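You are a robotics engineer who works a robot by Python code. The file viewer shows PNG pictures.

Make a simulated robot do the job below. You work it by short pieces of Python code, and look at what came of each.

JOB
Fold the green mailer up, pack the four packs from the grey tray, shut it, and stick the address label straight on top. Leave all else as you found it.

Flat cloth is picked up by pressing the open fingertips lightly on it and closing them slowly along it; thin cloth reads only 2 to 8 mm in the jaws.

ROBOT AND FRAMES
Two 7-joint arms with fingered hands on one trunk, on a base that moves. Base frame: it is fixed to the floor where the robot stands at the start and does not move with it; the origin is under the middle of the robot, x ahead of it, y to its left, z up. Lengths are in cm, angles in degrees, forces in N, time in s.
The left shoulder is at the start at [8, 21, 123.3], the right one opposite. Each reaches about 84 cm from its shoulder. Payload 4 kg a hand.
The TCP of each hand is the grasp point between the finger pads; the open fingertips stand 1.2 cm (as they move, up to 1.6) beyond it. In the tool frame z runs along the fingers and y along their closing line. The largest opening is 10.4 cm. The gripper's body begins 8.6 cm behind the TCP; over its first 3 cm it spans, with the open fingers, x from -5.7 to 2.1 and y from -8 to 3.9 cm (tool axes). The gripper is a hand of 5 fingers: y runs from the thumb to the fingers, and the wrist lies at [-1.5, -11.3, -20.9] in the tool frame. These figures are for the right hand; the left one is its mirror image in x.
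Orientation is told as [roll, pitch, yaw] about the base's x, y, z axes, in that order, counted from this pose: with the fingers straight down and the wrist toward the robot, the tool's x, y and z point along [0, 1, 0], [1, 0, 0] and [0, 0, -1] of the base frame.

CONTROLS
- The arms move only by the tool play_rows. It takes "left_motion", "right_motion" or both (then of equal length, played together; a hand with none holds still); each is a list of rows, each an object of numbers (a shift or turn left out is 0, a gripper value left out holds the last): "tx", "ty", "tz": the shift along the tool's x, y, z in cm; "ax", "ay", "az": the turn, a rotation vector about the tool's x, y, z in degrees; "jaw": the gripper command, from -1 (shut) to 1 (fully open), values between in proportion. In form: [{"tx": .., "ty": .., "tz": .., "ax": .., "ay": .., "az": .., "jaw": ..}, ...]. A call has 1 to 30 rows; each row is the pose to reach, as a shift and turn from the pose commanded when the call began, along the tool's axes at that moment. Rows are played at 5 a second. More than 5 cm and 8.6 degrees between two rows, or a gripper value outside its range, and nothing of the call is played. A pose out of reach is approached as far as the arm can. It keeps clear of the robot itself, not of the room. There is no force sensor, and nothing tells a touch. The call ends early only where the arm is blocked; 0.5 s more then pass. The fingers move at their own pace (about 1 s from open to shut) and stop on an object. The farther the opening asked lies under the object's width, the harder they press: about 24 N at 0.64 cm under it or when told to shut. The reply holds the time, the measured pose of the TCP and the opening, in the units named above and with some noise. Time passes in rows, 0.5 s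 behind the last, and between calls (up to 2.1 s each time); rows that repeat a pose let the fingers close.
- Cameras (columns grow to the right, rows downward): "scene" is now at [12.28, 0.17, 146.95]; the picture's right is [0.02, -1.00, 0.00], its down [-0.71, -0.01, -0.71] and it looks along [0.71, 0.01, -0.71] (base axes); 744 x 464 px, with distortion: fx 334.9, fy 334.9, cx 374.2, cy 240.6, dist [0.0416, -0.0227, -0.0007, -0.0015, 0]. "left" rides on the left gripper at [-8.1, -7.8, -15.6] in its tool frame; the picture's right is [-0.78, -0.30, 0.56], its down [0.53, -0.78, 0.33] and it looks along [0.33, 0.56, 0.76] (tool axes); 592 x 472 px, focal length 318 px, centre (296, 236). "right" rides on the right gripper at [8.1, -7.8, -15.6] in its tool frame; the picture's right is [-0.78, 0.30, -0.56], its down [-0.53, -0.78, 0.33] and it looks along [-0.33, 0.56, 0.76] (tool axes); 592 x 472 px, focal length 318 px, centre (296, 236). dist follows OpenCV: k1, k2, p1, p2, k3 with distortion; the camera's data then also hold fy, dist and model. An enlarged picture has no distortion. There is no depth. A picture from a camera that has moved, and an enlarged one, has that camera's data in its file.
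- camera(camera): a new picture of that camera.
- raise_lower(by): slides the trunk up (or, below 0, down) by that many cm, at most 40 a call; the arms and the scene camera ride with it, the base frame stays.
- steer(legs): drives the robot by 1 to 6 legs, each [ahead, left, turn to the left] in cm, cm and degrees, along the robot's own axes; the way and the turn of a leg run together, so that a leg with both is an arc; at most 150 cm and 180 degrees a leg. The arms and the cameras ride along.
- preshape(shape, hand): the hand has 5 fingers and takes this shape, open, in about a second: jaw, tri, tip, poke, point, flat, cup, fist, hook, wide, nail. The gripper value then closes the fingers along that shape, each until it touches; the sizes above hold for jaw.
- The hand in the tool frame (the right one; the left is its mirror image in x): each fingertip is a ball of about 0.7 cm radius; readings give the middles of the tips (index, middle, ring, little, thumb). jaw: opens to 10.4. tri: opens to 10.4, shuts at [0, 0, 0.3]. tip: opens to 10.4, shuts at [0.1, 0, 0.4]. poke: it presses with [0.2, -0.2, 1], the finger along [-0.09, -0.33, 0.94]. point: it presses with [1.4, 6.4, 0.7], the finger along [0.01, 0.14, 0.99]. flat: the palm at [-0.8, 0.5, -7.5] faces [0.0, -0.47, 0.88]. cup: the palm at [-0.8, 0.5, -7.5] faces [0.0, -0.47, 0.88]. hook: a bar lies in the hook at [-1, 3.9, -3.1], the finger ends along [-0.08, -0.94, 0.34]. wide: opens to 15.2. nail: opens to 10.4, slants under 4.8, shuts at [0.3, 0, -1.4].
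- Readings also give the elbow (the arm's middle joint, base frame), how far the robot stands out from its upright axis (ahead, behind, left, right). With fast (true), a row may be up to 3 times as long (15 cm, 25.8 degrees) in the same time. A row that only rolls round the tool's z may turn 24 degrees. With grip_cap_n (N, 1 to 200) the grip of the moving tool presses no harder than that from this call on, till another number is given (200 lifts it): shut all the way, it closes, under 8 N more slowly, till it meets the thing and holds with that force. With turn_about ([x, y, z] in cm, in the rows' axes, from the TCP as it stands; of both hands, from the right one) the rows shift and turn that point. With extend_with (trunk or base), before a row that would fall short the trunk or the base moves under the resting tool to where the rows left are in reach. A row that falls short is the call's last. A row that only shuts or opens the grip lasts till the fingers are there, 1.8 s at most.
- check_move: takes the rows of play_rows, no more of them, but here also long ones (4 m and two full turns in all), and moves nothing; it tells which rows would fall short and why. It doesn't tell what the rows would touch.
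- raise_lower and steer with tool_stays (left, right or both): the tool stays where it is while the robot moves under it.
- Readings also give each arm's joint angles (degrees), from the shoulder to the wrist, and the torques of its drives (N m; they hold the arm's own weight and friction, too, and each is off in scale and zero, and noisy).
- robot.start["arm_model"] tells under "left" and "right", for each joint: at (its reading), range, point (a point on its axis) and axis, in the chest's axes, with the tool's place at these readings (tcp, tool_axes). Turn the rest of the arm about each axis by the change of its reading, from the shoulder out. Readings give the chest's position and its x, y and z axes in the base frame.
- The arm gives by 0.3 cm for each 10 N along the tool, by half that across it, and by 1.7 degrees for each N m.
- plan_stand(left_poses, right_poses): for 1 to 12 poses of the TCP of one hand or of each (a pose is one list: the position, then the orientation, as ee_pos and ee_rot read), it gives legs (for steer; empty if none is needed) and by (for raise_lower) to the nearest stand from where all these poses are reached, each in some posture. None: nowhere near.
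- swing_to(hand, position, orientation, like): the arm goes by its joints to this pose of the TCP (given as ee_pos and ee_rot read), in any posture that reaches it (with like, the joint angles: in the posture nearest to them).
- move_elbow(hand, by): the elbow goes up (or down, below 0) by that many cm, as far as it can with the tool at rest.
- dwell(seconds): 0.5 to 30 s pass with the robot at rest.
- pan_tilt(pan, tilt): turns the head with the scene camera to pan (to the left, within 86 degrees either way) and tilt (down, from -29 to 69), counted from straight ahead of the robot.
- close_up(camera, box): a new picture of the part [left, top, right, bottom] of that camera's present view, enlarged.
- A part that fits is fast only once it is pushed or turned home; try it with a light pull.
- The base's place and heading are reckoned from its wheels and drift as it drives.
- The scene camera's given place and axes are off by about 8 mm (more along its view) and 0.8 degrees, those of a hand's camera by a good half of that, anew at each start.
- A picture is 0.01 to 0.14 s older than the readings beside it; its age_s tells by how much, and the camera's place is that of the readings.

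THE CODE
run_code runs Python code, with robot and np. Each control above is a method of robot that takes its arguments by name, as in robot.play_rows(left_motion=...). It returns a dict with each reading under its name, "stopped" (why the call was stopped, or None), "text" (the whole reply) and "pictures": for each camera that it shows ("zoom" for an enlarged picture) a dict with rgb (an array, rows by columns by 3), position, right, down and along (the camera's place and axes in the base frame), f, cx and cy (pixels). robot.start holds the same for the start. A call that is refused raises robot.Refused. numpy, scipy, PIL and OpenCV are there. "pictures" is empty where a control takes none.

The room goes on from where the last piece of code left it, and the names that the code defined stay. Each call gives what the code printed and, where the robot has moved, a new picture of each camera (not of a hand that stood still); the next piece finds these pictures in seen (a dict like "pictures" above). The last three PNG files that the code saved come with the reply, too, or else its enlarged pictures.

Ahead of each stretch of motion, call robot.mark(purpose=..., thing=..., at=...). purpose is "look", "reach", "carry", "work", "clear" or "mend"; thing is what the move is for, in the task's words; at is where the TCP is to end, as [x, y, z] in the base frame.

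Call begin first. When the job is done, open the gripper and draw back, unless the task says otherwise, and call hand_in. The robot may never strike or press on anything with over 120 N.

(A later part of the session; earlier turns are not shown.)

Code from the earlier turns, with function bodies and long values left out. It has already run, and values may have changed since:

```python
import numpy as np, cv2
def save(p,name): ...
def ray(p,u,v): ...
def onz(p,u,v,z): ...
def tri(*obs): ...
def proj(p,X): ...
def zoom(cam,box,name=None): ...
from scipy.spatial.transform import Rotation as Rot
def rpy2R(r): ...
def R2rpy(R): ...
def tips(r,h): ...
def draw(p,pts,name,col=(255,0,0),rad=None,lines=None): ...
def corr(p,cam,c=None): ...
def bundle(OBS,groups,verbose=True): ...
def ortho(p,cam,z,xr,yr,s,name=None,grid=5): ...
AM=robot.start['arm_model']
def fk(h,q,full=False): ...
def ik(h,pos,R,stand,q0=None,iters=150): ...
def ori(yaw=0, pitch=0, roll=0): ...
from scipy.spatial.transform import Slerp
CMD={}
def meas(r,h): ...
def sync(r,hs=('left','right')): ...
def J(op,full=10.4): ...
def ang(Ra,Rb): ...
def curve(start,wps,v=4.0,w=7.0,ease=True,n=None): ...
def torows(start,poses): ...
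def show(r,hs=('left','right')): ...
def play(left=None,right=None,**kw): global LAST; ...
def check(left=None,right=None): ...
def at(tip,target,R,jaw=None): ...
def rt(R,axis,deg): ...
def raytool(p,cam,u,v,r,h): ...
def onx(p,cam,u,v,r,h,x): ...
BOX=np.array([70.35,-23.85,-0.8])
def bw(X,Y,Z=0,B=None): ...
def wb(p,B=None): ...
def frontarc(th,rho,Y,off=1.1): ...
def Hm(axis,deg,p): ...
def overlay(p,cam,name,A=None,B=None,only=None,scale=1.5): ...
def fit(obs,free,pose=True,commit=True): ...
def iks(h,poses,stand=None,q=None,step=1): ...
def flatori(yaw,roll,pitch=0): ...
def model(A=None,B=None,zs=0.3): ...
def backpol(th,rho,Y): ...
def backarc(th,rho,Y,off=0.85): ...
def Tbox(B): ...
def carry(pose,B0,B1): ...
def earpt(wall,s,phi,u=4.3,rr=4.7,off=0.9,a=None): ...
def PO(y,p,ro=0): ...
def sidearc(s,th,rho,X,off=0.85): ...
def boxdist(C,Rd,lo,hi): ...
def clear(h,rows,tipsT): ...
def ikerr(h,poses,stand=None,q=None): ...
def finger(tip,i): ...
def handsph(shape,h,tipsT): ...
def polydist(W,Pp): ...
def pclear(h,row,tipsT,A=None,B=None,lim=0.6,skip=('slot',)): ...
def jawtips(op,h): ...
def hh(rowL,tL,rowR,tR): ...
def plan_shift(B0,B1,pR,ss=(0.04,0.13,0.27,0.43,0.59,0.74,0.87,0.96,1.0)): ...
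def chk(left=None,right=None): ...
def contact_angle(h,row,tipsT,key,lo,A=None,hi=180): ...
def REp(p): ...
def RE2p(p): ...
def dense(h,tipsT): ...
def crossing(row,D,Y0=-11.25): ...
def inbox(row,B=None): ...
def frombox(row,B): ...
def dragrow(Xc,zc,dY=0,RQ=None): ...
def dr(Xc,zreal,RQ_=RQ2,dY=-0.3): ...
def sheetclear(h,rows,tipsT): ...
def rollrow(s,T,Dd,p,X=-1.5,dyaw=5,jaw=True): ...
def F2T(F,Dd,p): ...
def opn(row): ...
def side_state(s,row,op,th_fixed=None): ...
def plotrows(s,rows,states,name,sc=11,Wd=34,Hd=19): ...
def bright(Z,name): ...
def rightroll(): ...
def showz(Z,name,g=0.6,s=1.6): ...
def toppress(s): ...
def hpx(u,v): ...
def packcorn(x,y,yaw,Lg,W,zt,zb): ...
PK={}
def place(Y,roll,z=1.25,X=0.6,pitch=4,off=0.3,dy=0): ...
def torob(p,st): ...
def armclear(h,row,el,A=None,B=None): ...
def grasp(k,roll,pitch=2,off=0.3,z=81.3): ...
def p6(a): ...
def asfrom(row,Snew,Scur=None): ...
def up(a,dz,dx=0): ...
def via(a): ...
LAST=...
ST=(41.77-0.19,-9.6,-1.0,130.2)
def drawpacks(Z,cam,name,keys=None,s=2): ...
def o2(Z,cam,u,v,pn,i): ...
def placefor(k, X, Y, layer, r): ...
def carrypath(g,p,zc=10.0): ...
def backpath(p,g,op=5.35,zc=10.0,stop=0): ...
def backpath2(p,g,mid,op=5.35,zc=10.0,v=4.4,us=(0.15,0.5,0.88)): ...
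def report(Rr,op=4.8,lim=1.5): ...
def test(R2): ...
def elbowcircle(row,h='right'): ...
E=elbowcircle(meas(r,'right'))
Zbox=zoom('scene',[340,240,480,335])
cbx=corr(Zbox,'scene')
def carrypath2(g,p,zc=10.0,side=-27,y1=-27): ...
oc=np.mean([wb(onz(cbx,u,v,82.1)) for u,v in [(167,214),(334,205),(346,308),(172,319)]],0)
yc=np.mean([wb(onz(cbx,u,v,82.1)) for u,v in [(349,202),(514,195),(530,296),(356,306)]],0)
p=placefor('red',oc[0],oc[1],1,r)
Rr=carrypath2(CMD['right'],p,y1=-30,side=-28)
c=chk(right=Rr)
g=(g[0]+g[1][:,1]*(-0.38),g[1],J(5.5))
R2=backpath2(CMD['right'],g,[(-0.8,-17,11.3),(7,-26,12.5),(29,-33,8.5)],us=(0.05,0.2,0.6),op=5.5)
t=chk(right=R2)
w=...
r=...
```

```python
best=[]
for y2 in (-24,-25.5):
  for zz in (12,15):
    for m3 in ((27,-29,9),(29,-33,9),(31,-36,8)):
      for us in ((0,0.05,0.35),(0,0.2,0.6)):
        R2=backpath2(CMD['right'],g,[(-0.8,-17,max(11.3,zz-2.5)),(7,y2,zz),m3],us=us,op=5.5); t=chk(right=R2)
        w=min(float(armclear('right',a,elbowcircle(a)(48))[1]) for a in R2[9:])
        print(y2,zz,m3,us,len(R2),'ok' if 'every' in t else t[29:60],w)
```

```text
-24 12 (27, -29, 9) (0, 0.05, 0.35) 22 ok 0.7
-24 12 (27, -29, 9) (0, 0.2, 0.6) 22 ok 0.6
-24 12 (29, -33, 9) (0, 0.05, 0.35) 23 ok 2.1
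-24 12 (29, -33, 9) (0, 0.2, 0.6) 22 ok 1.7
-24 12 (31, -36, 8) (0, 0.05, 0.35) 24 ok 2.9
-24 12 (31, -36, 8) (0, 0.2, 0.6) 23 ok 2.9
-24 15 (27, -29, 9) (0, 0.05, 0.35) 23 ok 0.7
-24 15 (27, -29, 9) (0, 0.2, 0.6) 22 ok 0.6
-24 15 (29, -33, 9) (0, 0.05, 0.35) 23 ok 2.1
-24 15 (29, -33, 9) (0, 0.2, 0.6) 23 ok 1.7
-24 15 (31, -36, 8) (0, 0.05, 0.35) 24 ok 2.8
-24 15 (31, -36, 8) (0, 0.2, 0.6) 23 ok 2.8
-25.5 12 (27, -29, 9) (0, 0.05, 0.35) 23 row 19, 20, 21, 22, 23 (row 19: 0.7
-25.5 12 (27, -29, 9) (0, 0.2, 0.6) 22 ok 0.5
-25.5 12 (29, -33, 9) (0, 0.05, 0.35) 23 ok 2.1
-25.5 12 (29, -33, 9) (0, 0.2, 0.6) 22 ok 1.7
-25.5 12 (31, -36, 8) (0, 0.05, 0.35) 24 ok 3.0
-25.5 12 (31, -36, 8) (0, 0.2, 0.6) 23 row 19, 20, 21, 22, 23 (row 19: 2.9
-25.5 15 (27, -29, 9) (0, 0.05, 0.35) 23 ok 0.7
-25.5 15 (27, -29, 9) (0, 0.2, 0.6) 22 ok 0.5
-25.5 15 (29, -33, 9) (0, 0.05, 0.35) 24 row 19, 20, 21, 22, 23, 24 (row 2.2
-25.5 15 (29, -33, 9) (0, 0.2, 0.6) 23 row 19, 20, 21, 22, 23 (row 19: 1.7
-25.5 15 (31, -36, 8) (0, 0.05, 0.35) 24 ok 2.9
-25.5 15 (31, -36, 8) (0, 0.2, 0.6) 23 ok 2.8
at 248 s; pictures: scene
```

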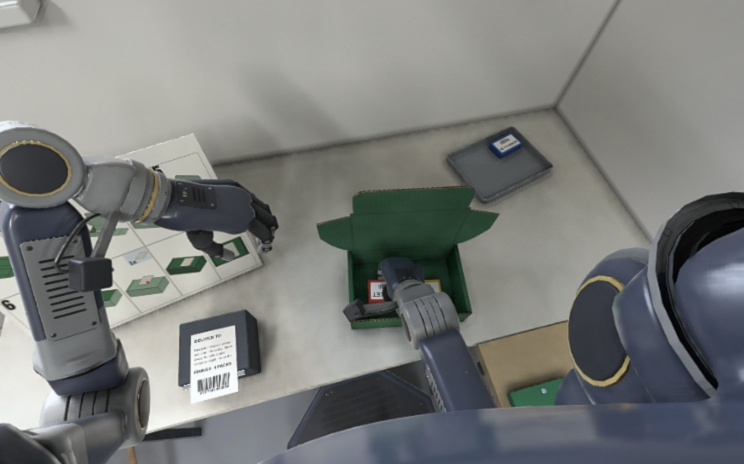

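```python
R2=backpath2(CMD['right'],g,[(-0.8,-17,11.3),(7,-24,12),(31,-36,8)],us=(0,0.05,0.35),op=5.5); t=chk(right=R2); print(t); report(R2,5.5)
if 'every' in t:
    robot.mark(purpose='reach',thing='blue pack',at=[float(x) for x in g[0]])
    r=play(right=R2); print(tips(r,'right'))
    Zr=zoom('right',[170,130,420,420]); drawpacks(Zr,'right','packs.png',['blue'])
```

```text
every row is in reach
0 [-0.6  4.2  3.4] e 0.0  ['f:th0.5 0.8', 'b:f1.1 1.4', 'lid:f1.1 1.4']
1 [-0.6  4.2  5.1] e 0.0  ['f:th0.3 1.2', 'lid:f1.1 1.5']
t 254.0 stopped None chest z 130.23
  right [103.39 -67.26  81.8 ] [-22.1, -1.4, 14.7] err [ 0.1  -0.24  0.26] 0.4deg w 5.49 elbow [70.16, -45.34, 114.39] q [37.2, 60.3, 40.9, 2.5, 2.8, -29.3, -93.7]
[[106.62 -66.09  81.37]
 [107.04 -67.39  81.86]
 [107.48 -68.85  82.96]
 [107.74 -69.72  84.64]
 [100.05 -68.21  81.47]]
at 254 s; pictures: scene, right, packs.png
```

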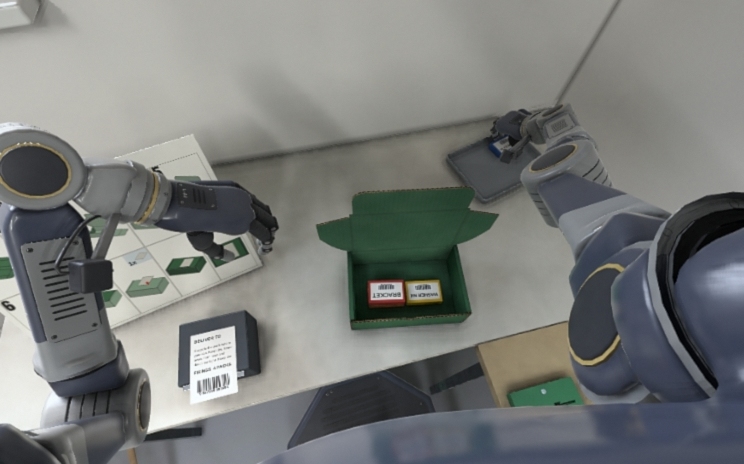

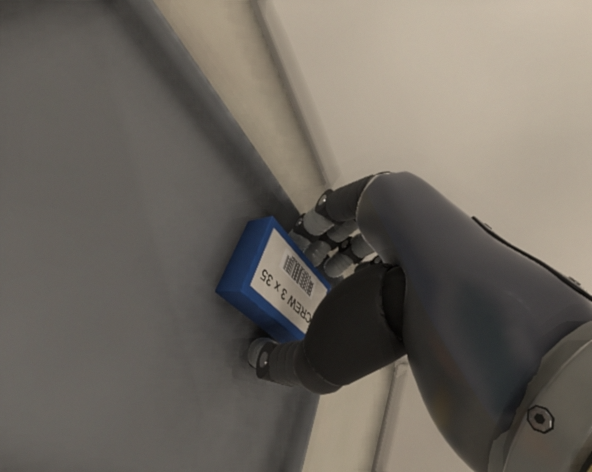

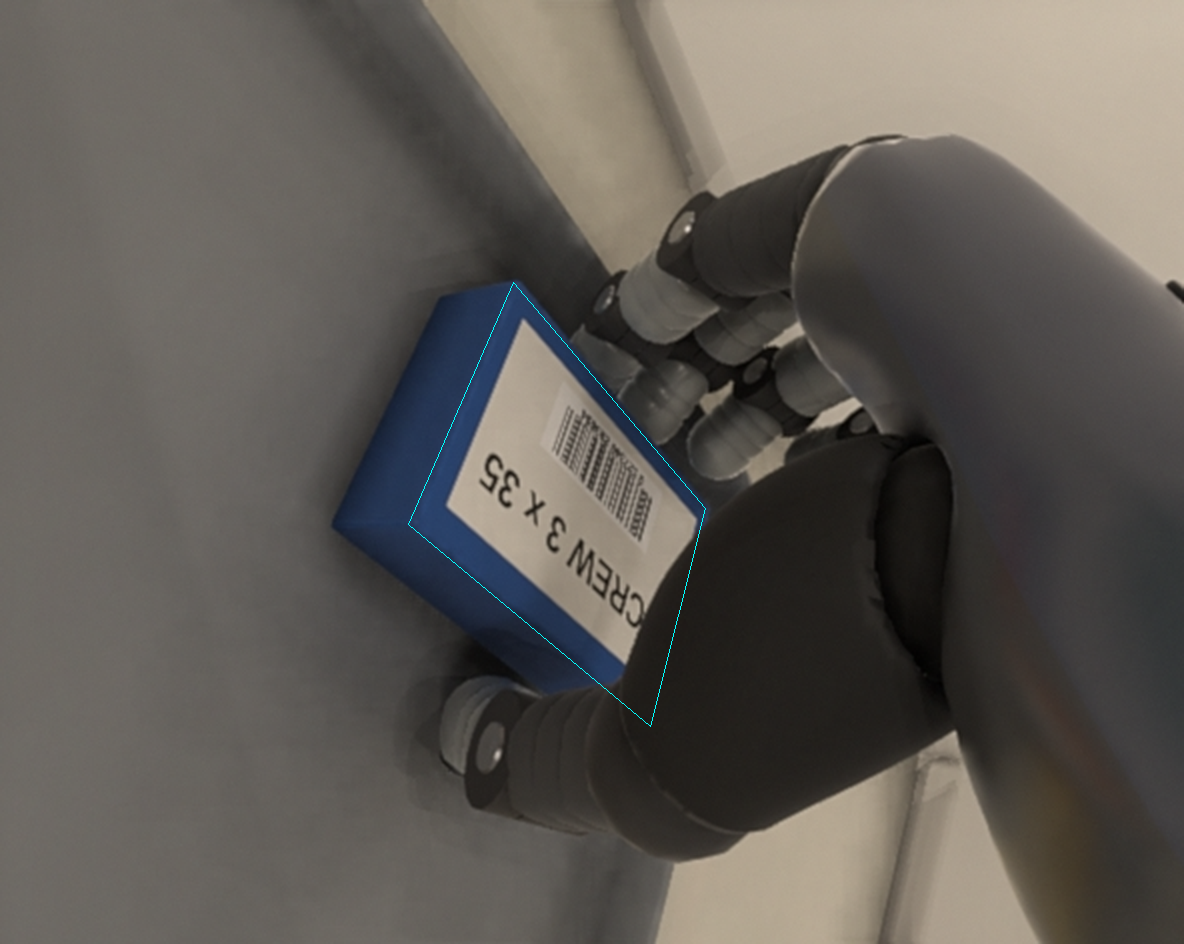

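```python
g=CMD['right']
r=play(right=[(g[0],g[1],J(3.6)),(g[0],g[1],J(3.6))]); print(tips(r,'right'))
p=placefor('blue',yc[0],yc[1]-0.05,1,r); print(wb(p[0]))
for y1,side in ((-36,-28),(-38,-30),(-34,-27)):
    Rr=carrypath2(CMD['right'],p,y1=y1,side=side,zc=10.3); c=chk(right=Rr); print(len(Rr),c[:150]); report(Rr,5)
    for s in (30,45): print(s,[float(armclear('right',a,elbowcircle(a)(s))[1]) for a in Rr[:12]])
```

```text
t 254.9 stopped None chest z 130.23
  right [103.55 -67.11  81.83] [-22.0, -1.5, 14.7] err [ 0.26 -0.09  0.29] 0.5deg w 4.54 elbow [70.0, -45.56, 114.24] q [37.1, 60.3, 41.1, 2.7, 2.9, -29.4, -93.8]
[[106.35 -66.12  81.35]
 [106.73 -67.49  82.03]
 [106.7  -68.91  82.96]
 [106.97 -69.82  84.59]
 [100.46 -67.97  81.47]]
[-0.61 -4.07  3.63]
21 every row is in reach
18 [-0.7 -4.   5.9] e 0.0  ['f:th0.3 1.4']
19 [-0.6 -4.1  4.3] e 0.0  ['f:th0.5 1.0']
20 [-0.6 -4.1  3.6] e 0.0  ['f:th0.5 0.9']
30 [6.6, 5.4, 5.0, 5.0, 5.1, 5.6, 6.7, 8.3, 10.0, 11.7, 13.3, 15.0]
45 [6.0, 4.4, 3.2, 2.7, 2.6, 3.0, 4.0, 5.4, 7.2, 9.1, 11.1, 13.5]
21 every row is in reach
18 [-0.7 -4.   5.9] e 0.0  ['f:th0.3 1.4']
19 [-0.6 -4.1  4.3] e 0.0  ['f:th0.5 1.0']
20 [-0.6 -4.1  3.6] e 0.0  ['f:th0.5 0.9']
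30 [6.6, 5.7, 6.1, 6.0, 5.8, 6.0, 7.0, 8.5, 10.2, 11.8, 13.1, 15.0]
45 [6.0, 4.8, 4.6, 3.9, 3.3, 3.4, 4.1, 5.4, 7.0, 8.8, 10.7, 13.0]
20 every row is in reach
17 [-0.7 -4.   5.9] e 0.0  ['f:th0.3 1.4']
18 [-0.6 -4.1  4.3] e 0.0  ['f:th0.5 1.0']
19 [-0.6 -4.1  3.6] e 0.0  ['f:th0.5 0.9']
30 [6.6, 4.9, 4.0, 4.3, 4.7, 5.6, 7.1, 8.9, 10.7, 12.5, 14.3, 15.9]
45 [6.0, 3.7, 2.0, 1.9, 2.2, 3.1, 4.5, 6.3, 8.3, 10.4, 12.7, 15.3]
at 255 s; pictures: scene, right
```

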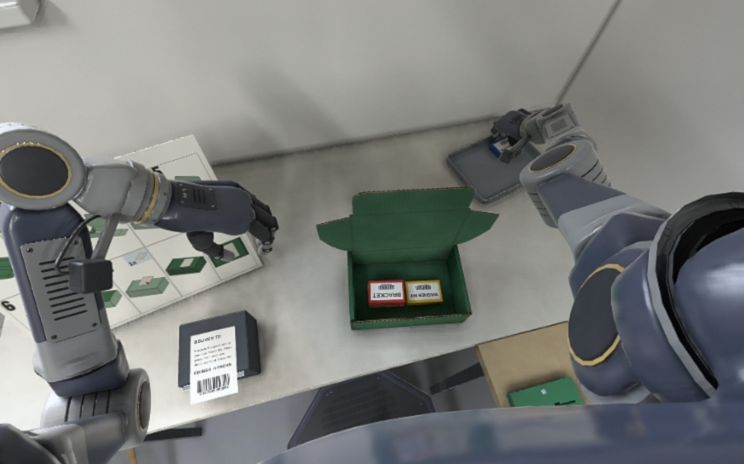

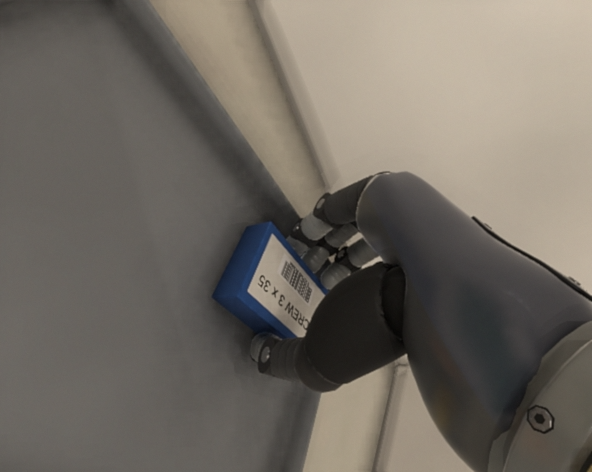

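```python
Rr=carrypath2(CMD['right'],p,y1=-38,side=-30,zc=10.3); c=chk(right=Rr); print(c)
if 'every' in c:
    robot.mark(purpose='carry',thing='blue pack',at=[float(x) for x in p[0]])
    r=play(right=Rr); print(wb(tips(r,'right')[0]),wb(tips(r,'right')[4]))
```

```text
every row is in reach
t 259.6 stopped None chest z 130.23
  right [ 70.88 -29.96  83.77] [-21.9, -0.9, -13.0] err [-0.04  0.21  0.14] 0.2deg w 4.12 elbow [30.73, -22.88, 107.78] q [25.1, -38.1, -32.4, 111.2, -57.2, -50.8, 27.3]
[ 2.1  -3.42  3.24] [-3.58 -3.9   3.48]
at 260 s; pictures: scene, right
```

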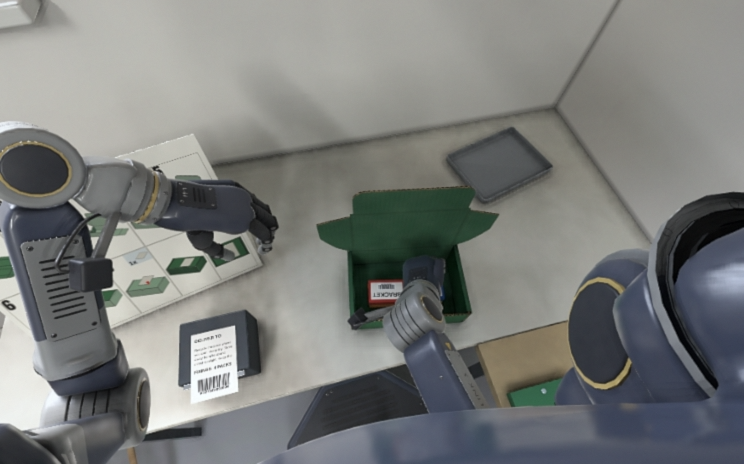

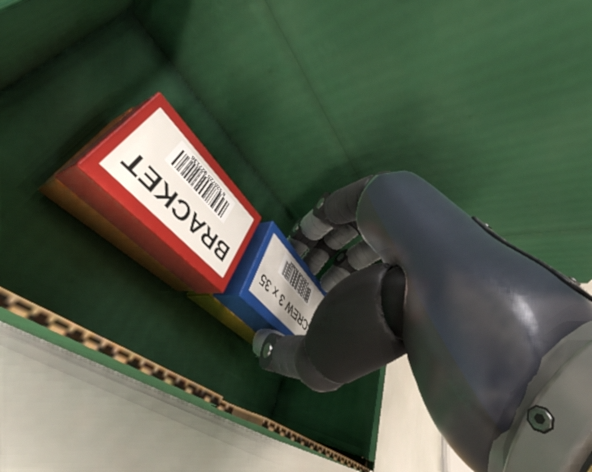

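```python
T=jawtips(0,'left')
for i in range(4): print(i,np.array(finger(T[i],i)).round(2).tolist())
```

```text
0 [[-1.2, 2.3, -7.9], [-0.92, 3.3, -3.73], [-0.73, 2.36, -1.2], [-0.6, 0.72, 0.4]]
1 [[1.1, 2.3, -7.9], [1.09, 3.96, -3.5], [1.08, 2.69, -0.78], [1.08, 0.72, 0.4]]
2 [[3.3, 2.3, -7.9], [3.07, 3.79, -3.87], [2.9, 2.69, -1.3], [2.8, 0.8, 0.0]]
3 [[4.7, 1.9, -8.2], [4.5, 2.77, -4.92], [4.37, 2.25, -2.89], [4.25, 1.01, -1.2]]
at 260 s; pictures: none, as the robot has not moved
```

```python
def Rb(): return Rot.from_euler('z',BOX[2],degrees=True).as_matrix()
def wingR(s,yaw=90,pitch=30,roll=12):
    # roll>0: wrist toward the robot (about box Y)
    return Rb()@Rot.from_euler('y',-roll,degrees=True).as_matrix()@ori(-s*yaw,pitch)
def lidpt(u,dep,Y,lam):
    l=np.radians(lam); return np.array([7.35-u*np.sin(l)-dep*np.cos(l),Y,7.25+u*np.cos(l)-dep*np.sin(l)])
def fingsph(h,op=0):
    T=jawtips(op,'left'); C=[];Rd=[];N=[]
    for i in range(4):
        Jn=finger(T[i],i); rr=(1.15,0.95,0.82,0.7)
        for k in range(3):
            for u in np.linspace(0,1,9): C.append(Jn[k]*(1-u)+Jn[k+1]*u); Rd.append(rr[k]*(1-u)+rr[k+1]*u); N.append('f%d.%.1f'%(i,k+u))
    C=np.array(C)
    if h=='right': C[:,0]*=-1
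    return C,np.array(Rd),N
def wingrow(s,w,lam,u=10.0,dY=0,dX=0,yaw=90,pitch=30,roll=12):
    h='left' if s>0 else 'right'; R=wingR(s,yaw,pitch,roll); a=np.radians(w)
    if w<=45: dep=6.05*np.sin(a)-0.7; Y=10.45+6.05*np.cos(a)+0.7
    else:
        d=6.05-0.85*np.radians(w-45); dep=d*np.sin(a)-0.99*np.cos(a); Y=10.45+d*np.cos(a)+0.99*np.sin(a)
    p=lidpt(u,dep,s*(Y+dY),lam)+[dX,0,0]
    return at([s*2.9,2.69,-1.3],bw(*p),R,-1)
def gapw(s,row,w,lam):
    h='left' if s>0 else 'right'; C,Rd,N=fingsph(h); W=C@row[1].T+row[0]; k='wL' if s>0 else 'wR'
    d=polydist(W,model({k:w,'lid':lam},zs=0.15)[k])-Rd
    return {f:(round(float(min(x for x,n in zip(d,N) if n[:2]==f)),2)) for f in ('f0','f1','f2','f3')},N[d.argmin()]
print(wb(model({'lid':30,'wL':60},zs=0.15)['wL'][4]),lidpt(11.6,6.05*np.sin(np.radians(60)),10.45+6.05*0.5,30))
for w,lam,u in [(0,0,9.5),(15,4,9.5),(30,6,9.5),(45,7,9.5),(60,8,9.7),(75,9,10),(90,10,10.3),(95,12,10.3),(95,25,10.5),(95,35,10.8),(95,47,11.3)]:
    a=wingrow(1,w,lam,u); print(w,lam,wb(a[0]).round(1),gapw(1,a,w,lam),pclear('left',a,jawtips(0,'left'),A={'wL':w,'lid':lam},lim=1.2,skip=('slot','wL','e')))
```

```text
[-3.1  13.48 14.59] [-2.99 13.47 14.68]
0 0 [ 5.7 18.9 13.7] ({'f0': 1.77, 'f1': -0.01, 'f2': 0.03, 'f3': 1.8}, 'f1.2.0') []
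15 4 [ 3.5 18.7 13.6] ({'f0': 1.9, 'f1': 0.04, 'f2': 0.1, 'f3': 1.87}, 'f1.2.0') []
30 6 [ 1.7 18.1 13.4] ({'f0': 1.94, 'f1': 0.06, 'f2': 0.12, 'f3': 1.91}, 'f1.2.0') []
45 7 [ 0.3 17.1 13.2] ({'f0': 1.95, 'f1': 0.07, 'f2': 0.11, 'f3': 1.91}, 'f1.2.0') []
60 8 [-0.8 15.9 13.2] ({'f0': 1.99, 'f1': 0.11, 'f2': 0.09, 'f3': 1.8}, 'f2.2.0') []
75 9 [-1.6 14.5 13.3] ({'f0': 2.03, 'f1': 0.16, 'f2': 0.05, 'f3': 1.55}, 'f2.2.0') []
90 10 [-2.1 13.1 13.4] ({'f0': 2.1, 'f1': 0.26, 'f2': 0.02, 'f3': 1.19}, 'f2.2.0') []
95 12 [-2.4 12.7 13.2] ({'f0': 2.15, 'f1': 0.33, 'f2': 0.0, 'f3': 1.05}, 'f2.2.0') []
95 25 [-4.3 12.7 11.5] ({'f0': 2.04, 'f1': 0.19, 'f2': 0.0, 'f3': 1.03}, 'f2.2.0') []
95 35 [-5.6 12.7 10. ] ({'f0': 1.98, 'f1': 0.16, 'f2': 0.0, 'f3': 1.02}, 'f2.2.0') []
95 47 [-6.9 12.7  8. ] ({'f0': 2.13, 'f1': 0.32, 'f2': 0.01, 'f3': 1.01}, 'f2.2.0') ['f:tip0 0.0', 'oL:tip0 -0.2', 'iL:tip0 0.2']
at 260 s; pictures: none, as the robot has not moved
```

```python
def flapthumb(lam,phi,r):
    l=np.radians(lam); g=np.radians(lam+phi)
    return np.array([7.35-14.4*np.sin(l)-r*np.sin(g)+0.85*np.cos(g),0,7.25+14.4*np.cos(l)+r*np.cos(g)+0.85*np.sin(g)])
def flaprow(lam,phi,r,pitch,op=4.8,Y=0.6,d=(0,0,0)):
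    p=flapthumb(lam,phi,r)+[0,Y,0]+np.array(d); return at(jawtips(op,'right')[4],bw(*p),ori(BOX[2],pitch),J(op))
def labR(yaw,th,kind):
    # th: nose-down tilt
    R=ori(yaw,90-th)
    return R if kind=='a' else R@Rot.from_euler('z',180,degrees=True).as_matrix()
poses={'wL0':('left',wingrow(1,0,0,9.5)),'wL1':('left',wingrow(1,95,44,10.8,roll=-5)),'wR0':('right',wingrow(-1,0,0,9.5)),'wR1':('right',wingrow(-1,95,44,10.8,roll=-5)),
 'f0':('right',flaprow(38,0,3.5,0)),'f1':('right',flaprow(66,118,4,15)),
 'pa':('left',(np.array([63.6,11.6,87.4]),labR(-3,10,'a'))),'qa':('left',(bw(-4.5,0,10),labR(-13,20,'a'))),
 'pb':('left',(np.array([63.6,11.6,87.4]),labR(-3,10,'b'))),'qb':('left',(bw(-4.5,0,10),labR(-13,20,'b')))}
def bestik(h,a,S):
    best=None; rg=np.array(AM[h]['range']); rs=np.random.RandomState(0)
    for t in range(8):
        q0=np.array(AM[h]['at'],float); 
        if t: q0[[0,2,4,6]]=rs.uniform(-1,1,4)*[60,60,120,150]; q0[5]=rs.uniform(-90,60); q0[1]=rs.uniform(-10,50)
        q,e,el=ik(h,a[0],a[1],S,q0,90); m=np.minimum(q-rg[:,0],rg[:,1]-q).min(); sc=e*10-m
        if best is None or sc<best[0]: best=(sc,e,m,q,el)
    return best[1:]
for S in [(29,-9,-10,130.3),(24,-9,-10,130.3)]:
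    print(S)
    for k,(h,a) in poses.items():
        e,m,q,el=bestik(h,a,S); wr=a[0]+a[1]@np.array([-1.5 if h=='right' else 1.5,-11.3,-20.9])
        print('  ',k,round(e,1),int(m),q.round(),'elb',el.round(),'wr',wr.round(),'rel',torob(wr,np.array(S[:3])).round())
```

```text
(29, -9, -10, 130.3)
   wL0 0.0 28 [  29.   38.  -37.   55.   89.  -87. -104.] elb [ 56.  17. 106.] wr [ 86.  11. 106.] rel [52. 29.]
   wL1 0.0 22 [ 27.  15. -29.  74.  74. -92. -89.] elb [ 46.  13. 101.] wr [ 75.   7. 101.] rel [43. 24.]
   wR0 0.0 16 [ 52.  49. -50.  42. -79.  98.  63.] elb [ 42. -51. 110.] wr [ 68. -65. 106.] rel [ 48. -49.]
   wR1 0.0 12 [  71.   28.  -59.   67.   88. -102.  -98.] elb [ 34. -44. 103.] wr [ 61. -57. 101.] rel [ 39. -42.]
   f0 0.0 29 [-78.  91. 108. 113. 124.  45. 132.] elb [ 43.  -3. 131.] wr [ 61. -25. 123.] rel [ 35. -10.]
   f1 0.0 37 [  6. -14. -31. 109. -34. -52.  35.] elb [ 24. -30. 102.] wr [ 53. -23. 107.] rel [26. -9.]
   pa 0.0 27 [ -7. -29.   9.  58.   7.  88.   1.] elb [ 25.  15. 105.] wr [41. 14. 80.] rel [ 8. 25.]
   qa 0.0 40 [ 60. -26. -86.  50.  12.  68. -36.] elb [ 31.   2. 103.] wr [ 45. -19.  87.] rel [18. -7.]
   pb 0.0 15 [ 50. -50.  -5. 116.  38. -38. 114.] elb [ 22.  -5. 113.] wr [ 45.  11. 102.] rel [12. 23.]
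   qb 0.0 32 [ -55.   16.   -7.   83.  -26.  -82. -121.] elb [ 44.   5. 101.] wr [ 52. -23. 108.] rel [ 25. -10.]
(24, -9, -10, 130.3)
   wL0 0.0 28 [ 21.  48. -33.  36. -88.  87.  68.] elb [ 56.  16. 109.] wr [ 86.  11. 106.] rel [57. 30.]
   wL1 0.0 26 [ 26.  26. -35.  62.  82. -88. -91.] elb [ 46.  15. 103.] wr [ 75.   7. 101.] rel [48. 24.]
   wR0 0.0 16 [ 39.  56. -37.  23. -85.  99.  57.] elb [ 43. -50. 112.] wr [ 68. -65. 106.] rel [ 53. -48.]
   wR1 0.0 16 [ 57.  34. -53.  57.  92. -98. -99.] elb [ 33. -46. 105.] wr [ 61. -57. 101.] rel [ 44. -41.]
   f0 0.0 37 [-70.  49.  71. 102. -42. -77. -14.] elb [ 38. -11. 110.] wr [ 61. -25. 123.] rel [40. -9.]
   f1 0.0 45 [ -3.  -2. -25. 102. -30. -56.  37.] elb [ 25. -31. 100.] wr [ 53. -23. 107.] rel [31. -9.]
   pa 0.0 32 [-13. -24.  14.  57.   9.  83.   1.] elb [ 23.  15. 104.] wr [41. 14. 80.] rel [13. 26.]
   qa 0.0 39 [-53.  12. -12.  47.  62.  75. -50.] elb [ 38.   7. 101.] wr [ 45. -19.  87.] rel [23. -6.]
   pb 0.0 23 [ 60. -42. -16. 113.  27. -43. 121.] elb [ 21.  -6. 109.] wr [ 45.  11. 102.] rel [17. 23.]
   qb 0.0 37 [ -51.   20.   -4.   79.  -24.  -78. -128.] elb [ 40.   3. 101.] wr [ 52. -23. 108.] rel [30. -9.]
at 260 s; pictures: none, as the robot has not moved
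```

```python
Zbox=zoom('scene',[305,175,510,340]); overlay(Zbox,'scene','box.png',only=['f','b','lid','tuck','wL','wR','oL','oR'],scale=2)
def wingseq(s,dY=0):
    K=[(6,1.5,9.5,12),(14,3.5,9.5,12),(22,5,9.5,12),(30,6,9.5,12)]
    A=[wingrow(s,w,l,u,roll=ro,dY=dY) for w,l,u,ro in K]
    K=[(39,6.5,9.5,12),(48,7,9.5,11),(57,8,9.6,9),(66,8.5,9.7,7),(75,9,9.8,5),(83,9.5,9.9,3),(90,10,10,1),(95,11,10,0)]
    B=[wingrow(s,w,l,u,roll=ro,dY=dY) for w,l,u,ro in K]
    K=[(95,15,10.1,-1),(95,20,10.2,-2),(95,26,10.3,-3),(95,32,10.5,-4),(95,38,10.7,-5),(95,42,10.8,-6),(95,44,10.8,-6)]
    C=[wingrow(s,w,l,u,roll=ro,dY=dY) for w,l,u,ro in K]
    return A,B,C
sL=wingrow(1,0,0,9.5,dY=1.0,dX=0.9); sR=wingrow(-1,0,0,9.5,dY=1.0,dX=0.9)
c0=CMD['right']; pb=wb(c0[0]); j=J(5.3)
def mix(R0_,R1_,u): return Slerp([0,1],Rot.from_matrix([R0_,R1_]))(u).as_matrix()
Rr=[(c0[0],c0[1],j)]+curve(c0,[(bw(pb[0]-0.2,pb[1],7.2),c0[1],j),(bw(-1.3,-7,10.8),mix(c0[1],sR[1],0.1),j),(bw(-1.0,-16,12.5),mix(c0[1],sR[1],0.5),-1),(bw(2.5,-22,13.5),mix(c0[1],sR[1],0.88),-1),sR],v=4.0,w=7.5)
L=curve(CMD['left'],[(bw(5.5,23,17),mix(CMD['left'][1],sL[1],0.75),-1),sL],v=3,w=5,n=len(Rr)-4); L=[(CMD['left'][0],CMD['left'][1],None)]*4+L
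print(len(L),len(Rr),chk(left=L,right=Rr))
AL,BL,CL=wingseq(1); AR,BR,CR=wingseq(-1)
print(chk(left=L[::2]+AL+BL[::2]+CL[::2],right=Rr[::2]+AR+BR[::2]+CR[::2]))
print([(i,p_) for i,a in enumerate(Rr) for p_ in [pclear('right',a,jawtips(5.3 if i<9 else 0,'right'),lim=1.2,skip=('slot','base','e'))] if p_])
print([(i,p_) for i,a in enumerate(L) for p_ in [pclear('left',a,jawtips(0,'left'),lim=1.2,skip=('slot','base','e'))] if p_])
print(sheetclear('left',L+AL+BL+CL,jawtips(0,'left'))); clear('left',L+AL+BL+CL,jawtips(0,'left')); clear('right',Rr+AR+BR+CR,jawtips(0,'right'))
iks('left',[L[-1],BL[-1],CL[-1]]); iks('right',Rr[::3]+[BR[-1],CR[-1]])
```

```text
19 19 every row is in reach
every row is in reach
[(0, ['f:th0.5 0.8']), (18, ['wR:f1.2 0.5'])]
[(17, ['wL:f1.2 0.9']), (18, ['wL:f1.2 0.5'])]
7.4
left {'disp': np.float64(9.0), 'board': np.float64(30.4), 'rack': np.float64(43.6)} lowest 7.76
right {'disp': np.float64(19.5), 'board': np.float64(14.5), 'rack': np.float64(11.1)} lowest 2.35
[83.39 -8.48 93.73] q [ 36.  24. -49.  78.  85. -87. -98.] e 0.0 elb [ 58.  19. 102.] wrist [ 87.  11. 106.]
[ 72.64 -13.4   93.57] q [ 46.   6. -60.  94.  72. -91. -83.] e 0.0 elb [ 50.  14. 100.] wrist [ 79.   6. 106.]
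[ 68.33 -12.4   89.13] q [ 39.  -6. -44.  92.  63. -98. -89.] e 0.0 elb [ 46.  10. 100.] wrist [ 76.   7. 101.]
[ 70.92 -30.17  83.63] q [ 18. -35. -30. 111. -56. -55.  31.] e 0.0 elb [ 31. -26. 107.] wrist [ 61. -21. 103.]
[ 69.81 -32.17  90.38] q [  5. -40. -18. 128. -41. -56.  17.] e 0.0 elb [ 29. -29. 108.] wrist [ 58. -25. 110.]
[ 68.51 -36.95  91.84] q [-12. -53.  19. 132.  15. -35. -20.] e 0.0 elb [ 24. -35. 114.] wrist [ 54. -36. 111.]
[ 67.86 -41.06  92.4 ] q [-53. -65.  37. 126. -13.   7.  47.] e 26.4 elb [ 31. -52. 119.] wrist [ 53. -47. 110.]
[ 68.21 -45.34  92.98] q [-34. -46.  71. 103. -81.  75.  83.] e 0.0 elb [ 30. -41. 110.] wrist [ 55. -57. 109.]
[ 69.65 -48.3   93.45] q [-58. -49.  86.  82. -68.  91.  69.] e 0.0 elb [ 35. -49. 111.] wrist [ 60. -65. 108.]
[ 74.39 -47.21  93.73] q [-79. -53.  90.  68. -60.  95.  60.] e 0.0 elb [ 42. -54. 112.] wrist [ 69. -67. 106.]
[ 66.91 -38.05  93.57] q [-59. -48.  74.  91. -67.  93.  77.] e 0.0 elb [ 36. -49. 111.] wrist [ 64. -58. 106.]
[ 62.6  -37.05  89.13] q [-54. -48.  65.  86. -69.  92.  73.] e 0.0 elb [ 34. -48. 111.] wrist [ 61. -57. 101.]
at 260 s; pictures: scene, box.png
```

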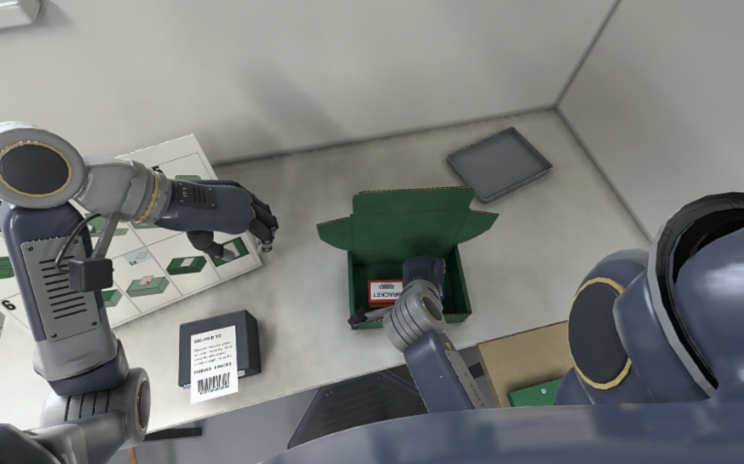

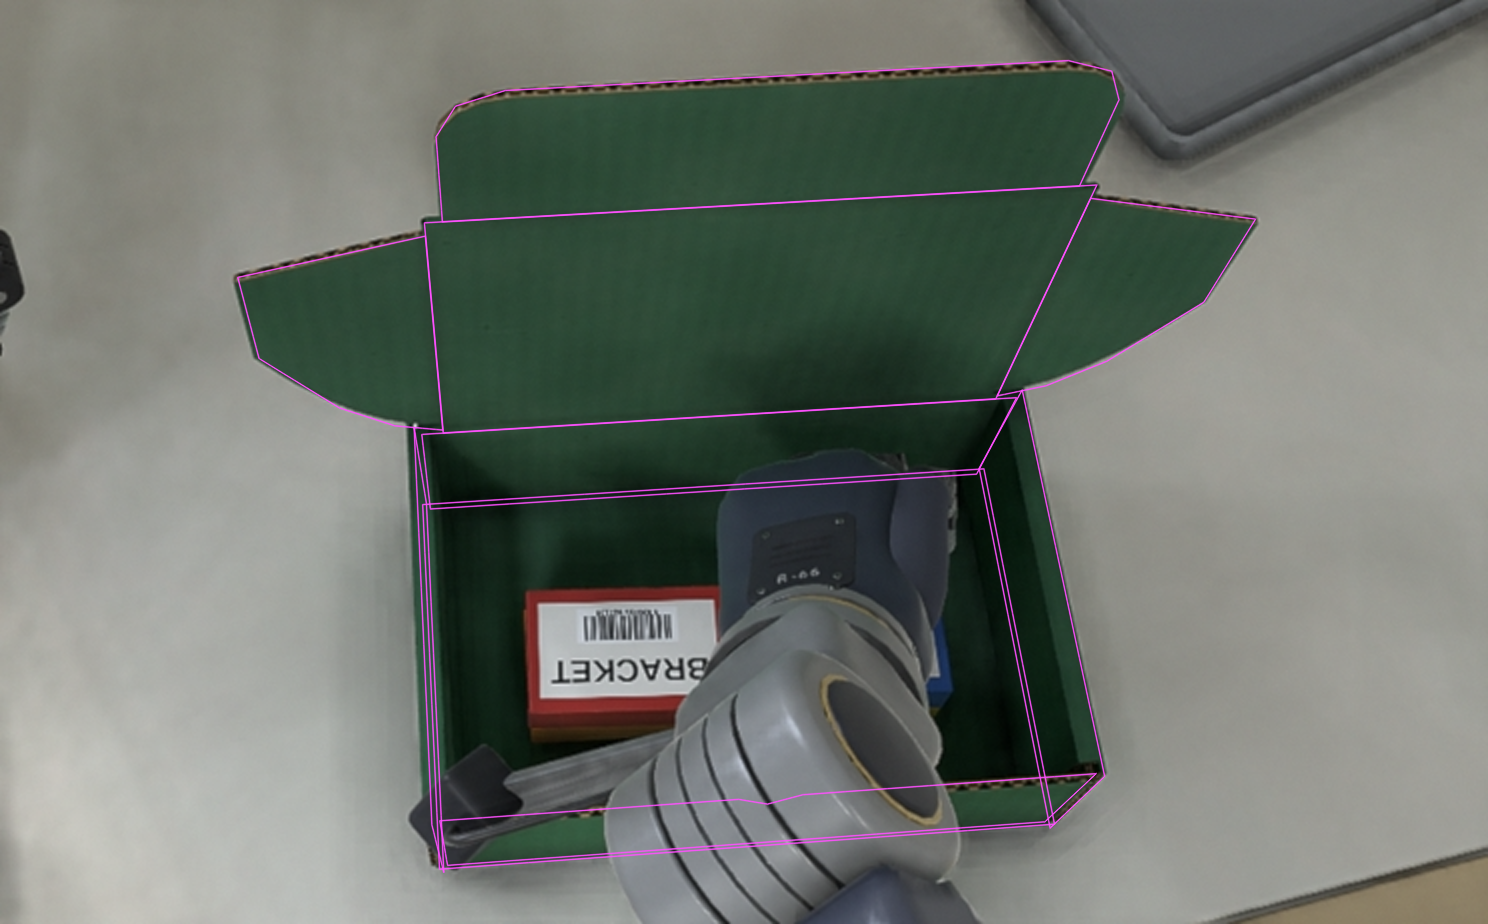

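```python
sL=wingrow(1,0,0,9.5,dY=1.3,dX=0.9); sR=wingrow(-1,0,0,9.5,dY=1.3,dX=0.9)
S3=(22,-9,-8,130.3)
fl=[flaprow(38,0,3.5,0,d=(0,0,3)),flaprow(45,60,3.8,-5),flaprow(66,118,4,15)]
for nm,mids in {'a':[(-1.3,-7,10.8,0.1),(-1.0,-16,12.5,0.5),(2.5,-22,13.5,0.88)],'b':[(-0.8,-8,10.8,0.05),(0.3,-18,12.5,0.3),(5,-23.5,13.5,0.7)],'c':[(-0.8,-8,10.8,0.15),(0.3,-14,12.5,0.6),(3,-21.5,13.5,0.95)]}.items():
    Rr=[(c0[0],c0[1],j)]+curve(c0,[(bw(pb[0]-0.2,pb[1],7.2),c0[1],j)]+[(bw(*m[:3]),mix(c0[1],sR[1],m[3]),j if i==0 else -1) for i,m in enumerate(mids)]+[sR],v=4.0,w=7.5)
    t=robot.check_move(right_motion=torows(CMD['right'],Rr+[AR[-1],BR[-1],CR[-1]]+[asfrom(a,S3) for a in fl]))['text']
    print(nm,len(Rr),t[:260]); print([(i,p_) for i,a in enumerate(Rr) for p_ in [pclear('right',a,jawtips(5.3 if i<8 else 0,'right'),lim=1.2,skip=('slot','base','e'))] if p_])
    q=LAST['right_joint angles']
    for a in Rr:
        q,e,el=ik('right',a[0],a[1],ST,q,20)
    print(q.round(),el.round())
```

```text
a 19 right hand would fall short: row 23, 24, 25 (row 23: joint 1 at its end (1 is at the shoulder); short by 11.0 cm and 24.0 degrees; another posture of the arm reaches the last pose; with extend_with the robot looks for a place from which the rows are in reach)

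[(0, ['f:th0.5 0.8']), (18, ['wR:f1.2 0.8'])]
[ -80.  -60.   79.   68.  131.  -90. -124.] [ 42. -56. 115.]
b 20 right hand would fall short: row 24, 25, 26 (row 24: joint 1 at its end (1 is at the shoulder); short by 10.9 cm and 24.0 degrees; another posture of the arm reaches the last pose; with extend_with the robot looks for a place from which the rows are in reach)

[(0, ['f:th0.5 0.8']), (1, ['f:th0.3 1.2']), (19, ['wR:f1.2 0.8'])]
[ -80.  -59.   81.   68.  129.  -91. -124.] [ 42. -56. 115.]
c 20 right hand would fall short: row 24, 25, 26 (row 24: joint 1 at its end (1 is at the shoulder); short by 11.0 cm and 24.0 degrees; another posture of the arm reaches the last pose; with extend_with the robot looks for a place from which the rows are in reach)

[(0, ['f:th0.5 0.8']), (1, ['f:th0.3 1.2']), (19, ['wR:f1.2 0.8'])]
[ -80.  -61.   78.   68.  132.  -89. -125.] [ 42. -56. 116.]
at 260 s; pictures: scene
```

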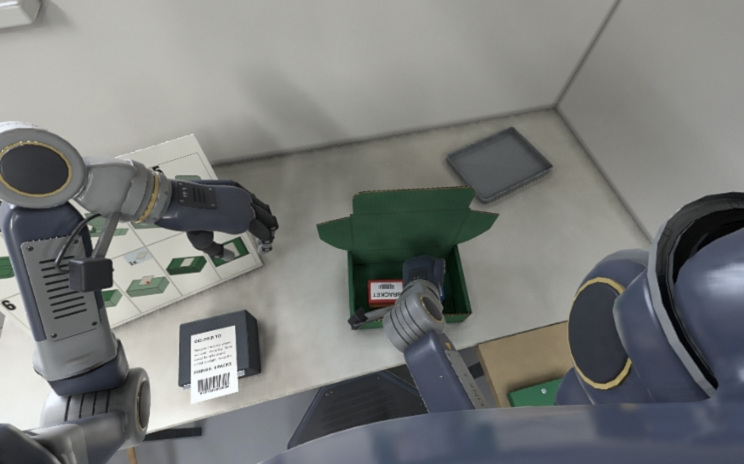

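```python
lift=(bw(-1.3,-6,11),c0[1],None)
def short(t): return 'ok' if 'every' in t else t[20:150]
for S in [(28,-9,-10,130.3),(26,-9,-8,130.3),(25,-9,-8,127),(24,-9,-8,130.3),(24,-9,-12,130.3),(22,-9,-8,125)]:
    Sm=[tuple(np.array([41.77,-9.5,-1,130.23])*(1-u)+np.array(S)*u) for u in (0.33,0.66,1)]
    seqR=[lift]+[asfrom(lift,s_) for s_ in Sm]+[asfrom(a,S) for a in [(bw(-1,-16,12.5),mix(c0[1],sR[1],0.5)),(bw(2.5,-22,13.5),mix(c0[1],sR[1],0.88)),sR,AR[-1],BR[-1],CR[-1],(bw(-5,-15,17),mix(CR[-1][1],fl[0][1],0.3))]+fl]
    pa=poses['pa'][1]; qa=poses['qa'][1]
    seqL=[asfrom(a,S) for a in [sL,AL[-1],BL[-1],CL[-1],(np.array([62,-3,95.]),mix(CL[-1][1],pa[1],0.5)),up(pa,1,-4),pa,up(pa,6,-3),(np.array([64,-8,95.]),qa[1]),qa]]
    print(S,'\n  R',short(chk(right=seqR)),'\n  L',short(chk(left=seqL)), int(ik('right',sR[0],sR[1],S,[50,50,-50,40,85,-95,-100])[0][3]),int(ik('left',sL[0],sL[1],S,[30,40,-40,50,85,-90,-100])[0][3]))
```

```text
(28, -9, -10, 130.3) 
  R ok 
  L  short: row 10 (row 10: joint 7 at its end (1 is at the shoulder); short by 6.0 cm and 1.0 degrees; another posture of the arm rea 31 47
(26, -9, -8, 130.3) 
  R ok 
  L  short: row 10 (row 10: joint 7 at its end (1 is at the shoulder); short by 6.6 cm and 0.0 degrees; another posture of the arm rea 26 36
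(25, -9, -8, 127) 
  R ok 
  L  short: row 10 (row 10: joint 2, 7 at its end (1 is at the shoulder); short by 5.2 cm and 0.0 degrees; another posture of the arm  30 38
(24, -9, -8, 130.3) 
  R ok 
  L  short: row 10 (row 10: joint 7 at its end (1 is at the shoulder); short by 6.6 cm and 0.0 degrees; another posture of the arm rea 16 26
(24, -9, -12, 130.3) 
  R ok 
  L  short: row 10 (row 10: joint 7 at its end (1 is at the shoulder); short by 5.6 cm and 1.0 degrees; another posture of the arm rea 5 33
(22, -9, -8, 125) 
  R ok 
  L  short: row 10 (row 10: joint 2, 7 at its end (1 is at the shoulder); short by 3.6 cm and 1.0 degrees; another posture of the arm  20 27
at 260 s; pictures: scene
```

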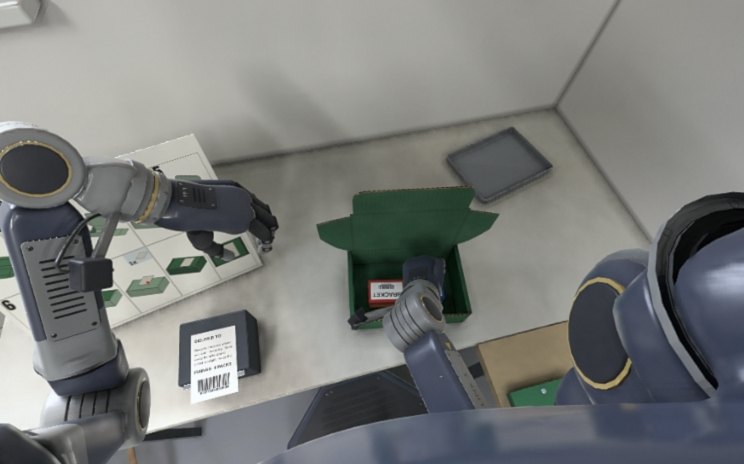

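```python
for S in [(28,-9,-10,130.3),(26,-9,-8,130.3),(24,-9,-8,130.3)]:
    print(S)
    base=[sL,AL[-1],BL[-1],CL[-1]]
    for nm,mid,k in (('a1',[(np.array([64,2,98.]),ori(-40,20)),(np.array([62,11,97.]),ori(-3,25)),(np.array([61,11.6,93.]),ori(-3,55))],'a'),
                     ('a2',[(np.array([64,2,98.]),ori(-10,10)),(np.array([62,12,95.]),ori(0,45))],'a'),
                     ('b1',[(np.array([62,-3,95.]),mix(CL[-1][1],poses['pb'][1][1],0.5))],'b')):
        pa=poses['p'+k][1]; qa=poses['q'+k][1]
        seqL=[asfrom(a,S) for a in base+mid+[up(pa,1,-4),pa,up(pa,6,-1),(np.array([67,-2,95.]),qa[1]),(np.array([68,-14,94.]),qa[1]),qa,(qa[0]+[-4,1,0],qa[1])]]
        print('  ',nm,len(base+mid),short(chk(left=seqL)))
```

```text
(28, -9, -10, 130.3)
   a1 7  short: row 13, 14 (row 13: joint 7 at its end (1 is at the shoulder); short by 6.0 cm and 1.0 degrees; another posture of the arm
   a2 6  short: row 6, 12, 13 (row 6: the arm would meet the robot's body; short by 10.5 cm and 39.0 degrees; another posture of the arm r
   b1 5  short: row 12 (row 12: the arm would meet the other arm; short by 2.9 cm and 0.0 degrees; the last pose is in reach with the trun
(26, -9, -8, 130.3)
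   a1 7  short: row 13, 14 (row 13: joint 7 at its end (1 is at the shoulder); short by 6.4 cm and 0.0 degrees; another posture of the arm
   a2 6  short: row 6, 7, 8, 9, 10, 11, 12, 13 (row 6: joint 1, 3 at its end (1 is at the shoulder); short by 8.5 cm and 32.0 degrees; ano
   b1 5  short: row 12 (row 12: the arm would meet the other arm; short by 1.7 cm and 0.0 degrees; the last pose is in reach with the trun
(24, -9, -8, 130.3)
   a1 7  short: row 13, 14 (row 13: joint 7 at its end (1 is at the shoulder); short by 6.2 cm and 0.0 degrees; another posture of the arm
   a2 6  short: row 6, 7, 8, 9, 10, 11, 12, 13 (row 6: joint 1, 3 at its end (1 is at the shoulder); short by 7.3 cm and 27.0 degrees; ano
   b1 5 ok
at 260 s; pictures: scene
```

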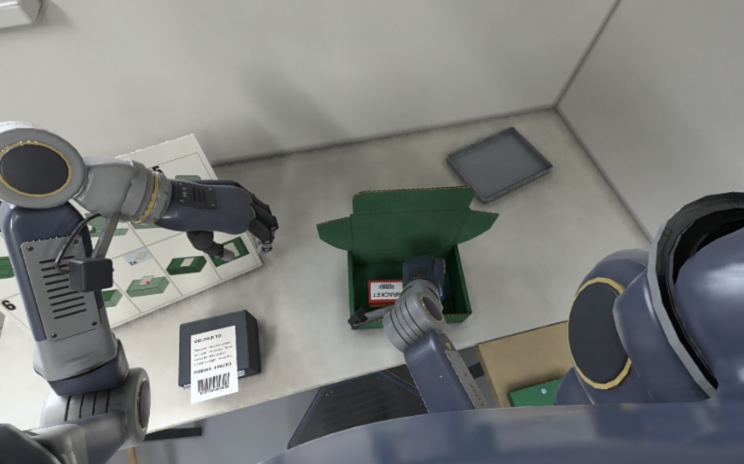

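```python
lift=(bw(-1.2,-7.5,11.5),mix(c0[1],sR[1],0.1),j)
Rr=[(c0[0],c0[1],j)]+curve(c0,[(bw(pb[0]-0.2,pb[1],7.2),c0[1],j),lift],v=3.5)
print(chk(right=Rr),[(i,p_) for i,a in enumerate(Rr) for p_ in [pclear('right',a,jawtips(5.3,'right'),lim=1.2,skip=('slot','base','e'))] if p_])
robot.mark(purpose='clear',thing='blue pack',at=[float(x) for x in lift[0]])
r=play(right=Rr)
def legto(S,r):
    cur=np.array(r['robot x, y, heading']); d=torob(S[:2],cur); dh=S[2]-cur[2]; a=np.radians(-dh/2)
    return [round(float(x),2) for x in (d[0]*np.cos(a)-d[1]*np.sin(a),d[0]*np.sin(a)+d[1]*np.cos(a),dh)]
leg=legto((27,-8.6,-8),r); print(leg)
robot.mark(purpose='reach',thing='wings of the lid',at=[float(x) for x in sR[0]])
r=robot.steer(legs=[leg],tool_stays='both'); LAST=r; print(r['text']); print(CMD['left'][0],CMD['right'][0])
```

```text
every row is in reach [(0, ['f:th0.5 0.8']), (1, ['f:th0.3 1.2'])]
t 261.7 stopped None chest z 130.23
  right [ 69.64 -33.26  91.67] [-19.2, -2.8, -3.3] err [0.07 0.12 0.17] 0.2deg w 5.22 elbow [27.24, -26.17, 110.16] q [12.8, -44.8, -16.8, 131.7, -33.7, -49.4, 4.4]
[-14.79, -0.26, -7.0]
clock: 265.4
left_ee_pos: [77.86, -0.73, 105.99]
left_ee_rot: [0.0, -0.3, -89.3]
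left_gripper_width: 3.32
left_shape: jaw
left_fingertips: [[-0.61, 2.25, 0.31], [1.18, 2.27, 0.37], [2.69, 2.32, 0.03], [4.19, 2.49, -1.18], [-0.02, -2.35, 0.26]]
left_joint angles: [27.5, 46.1, -30.0, 86.5, 63.1, -107.4, -54.0]
left_joint torques: [0.35, 10.05, 2.81, 3.87, 0.72, 0.38, 0.0]
left_elbow: [57.06, 18.69, 108.37]
right_ee_pos: [69.77, -33.14, 91.73]
right_ee_rot: [-19.2, -2.4, -3.7]
right_gripper_width: 5.22
right_shape: jaw
right_fingertips: [[0.64, 3.36, 0.4], [-1.08, 3.4, 0.42], [-2.82, 3.38, -0.06], [-4.28, 3.6, -1.26], [0.01, -3.35, 0.34]]
right_joint angles: [13.9, -0.3, -29.8, 108.2, -24.1, -71.5, 5.7]
right_joint torques: [-0.36, 4.71, 0.61, 6.0, -0.56, 1.04, 0.02]
right_elbow: [30.22, -30.93, 100.49]
trunk travel left (down, up): [-67.8, 16.2]
robot x, y, heading: [27.39, -8.67, -7.9]
stands out: [55.6, 27.0, 37.5, 28.8]
chest position: [27.46, -8.69, 130.38]
chest axes: [[0.9902, -0.1394, -0.0028], [0.1394, 0.9902, -0.0004], [0.0028, 0.0, 1.0]]
head pan, tilt: [-17.1, 62.0]
[ 77.52  -0.91 106.12] [ 69.57 -33.38  91.5 ]
at 265 s; pictures: scene, right
```

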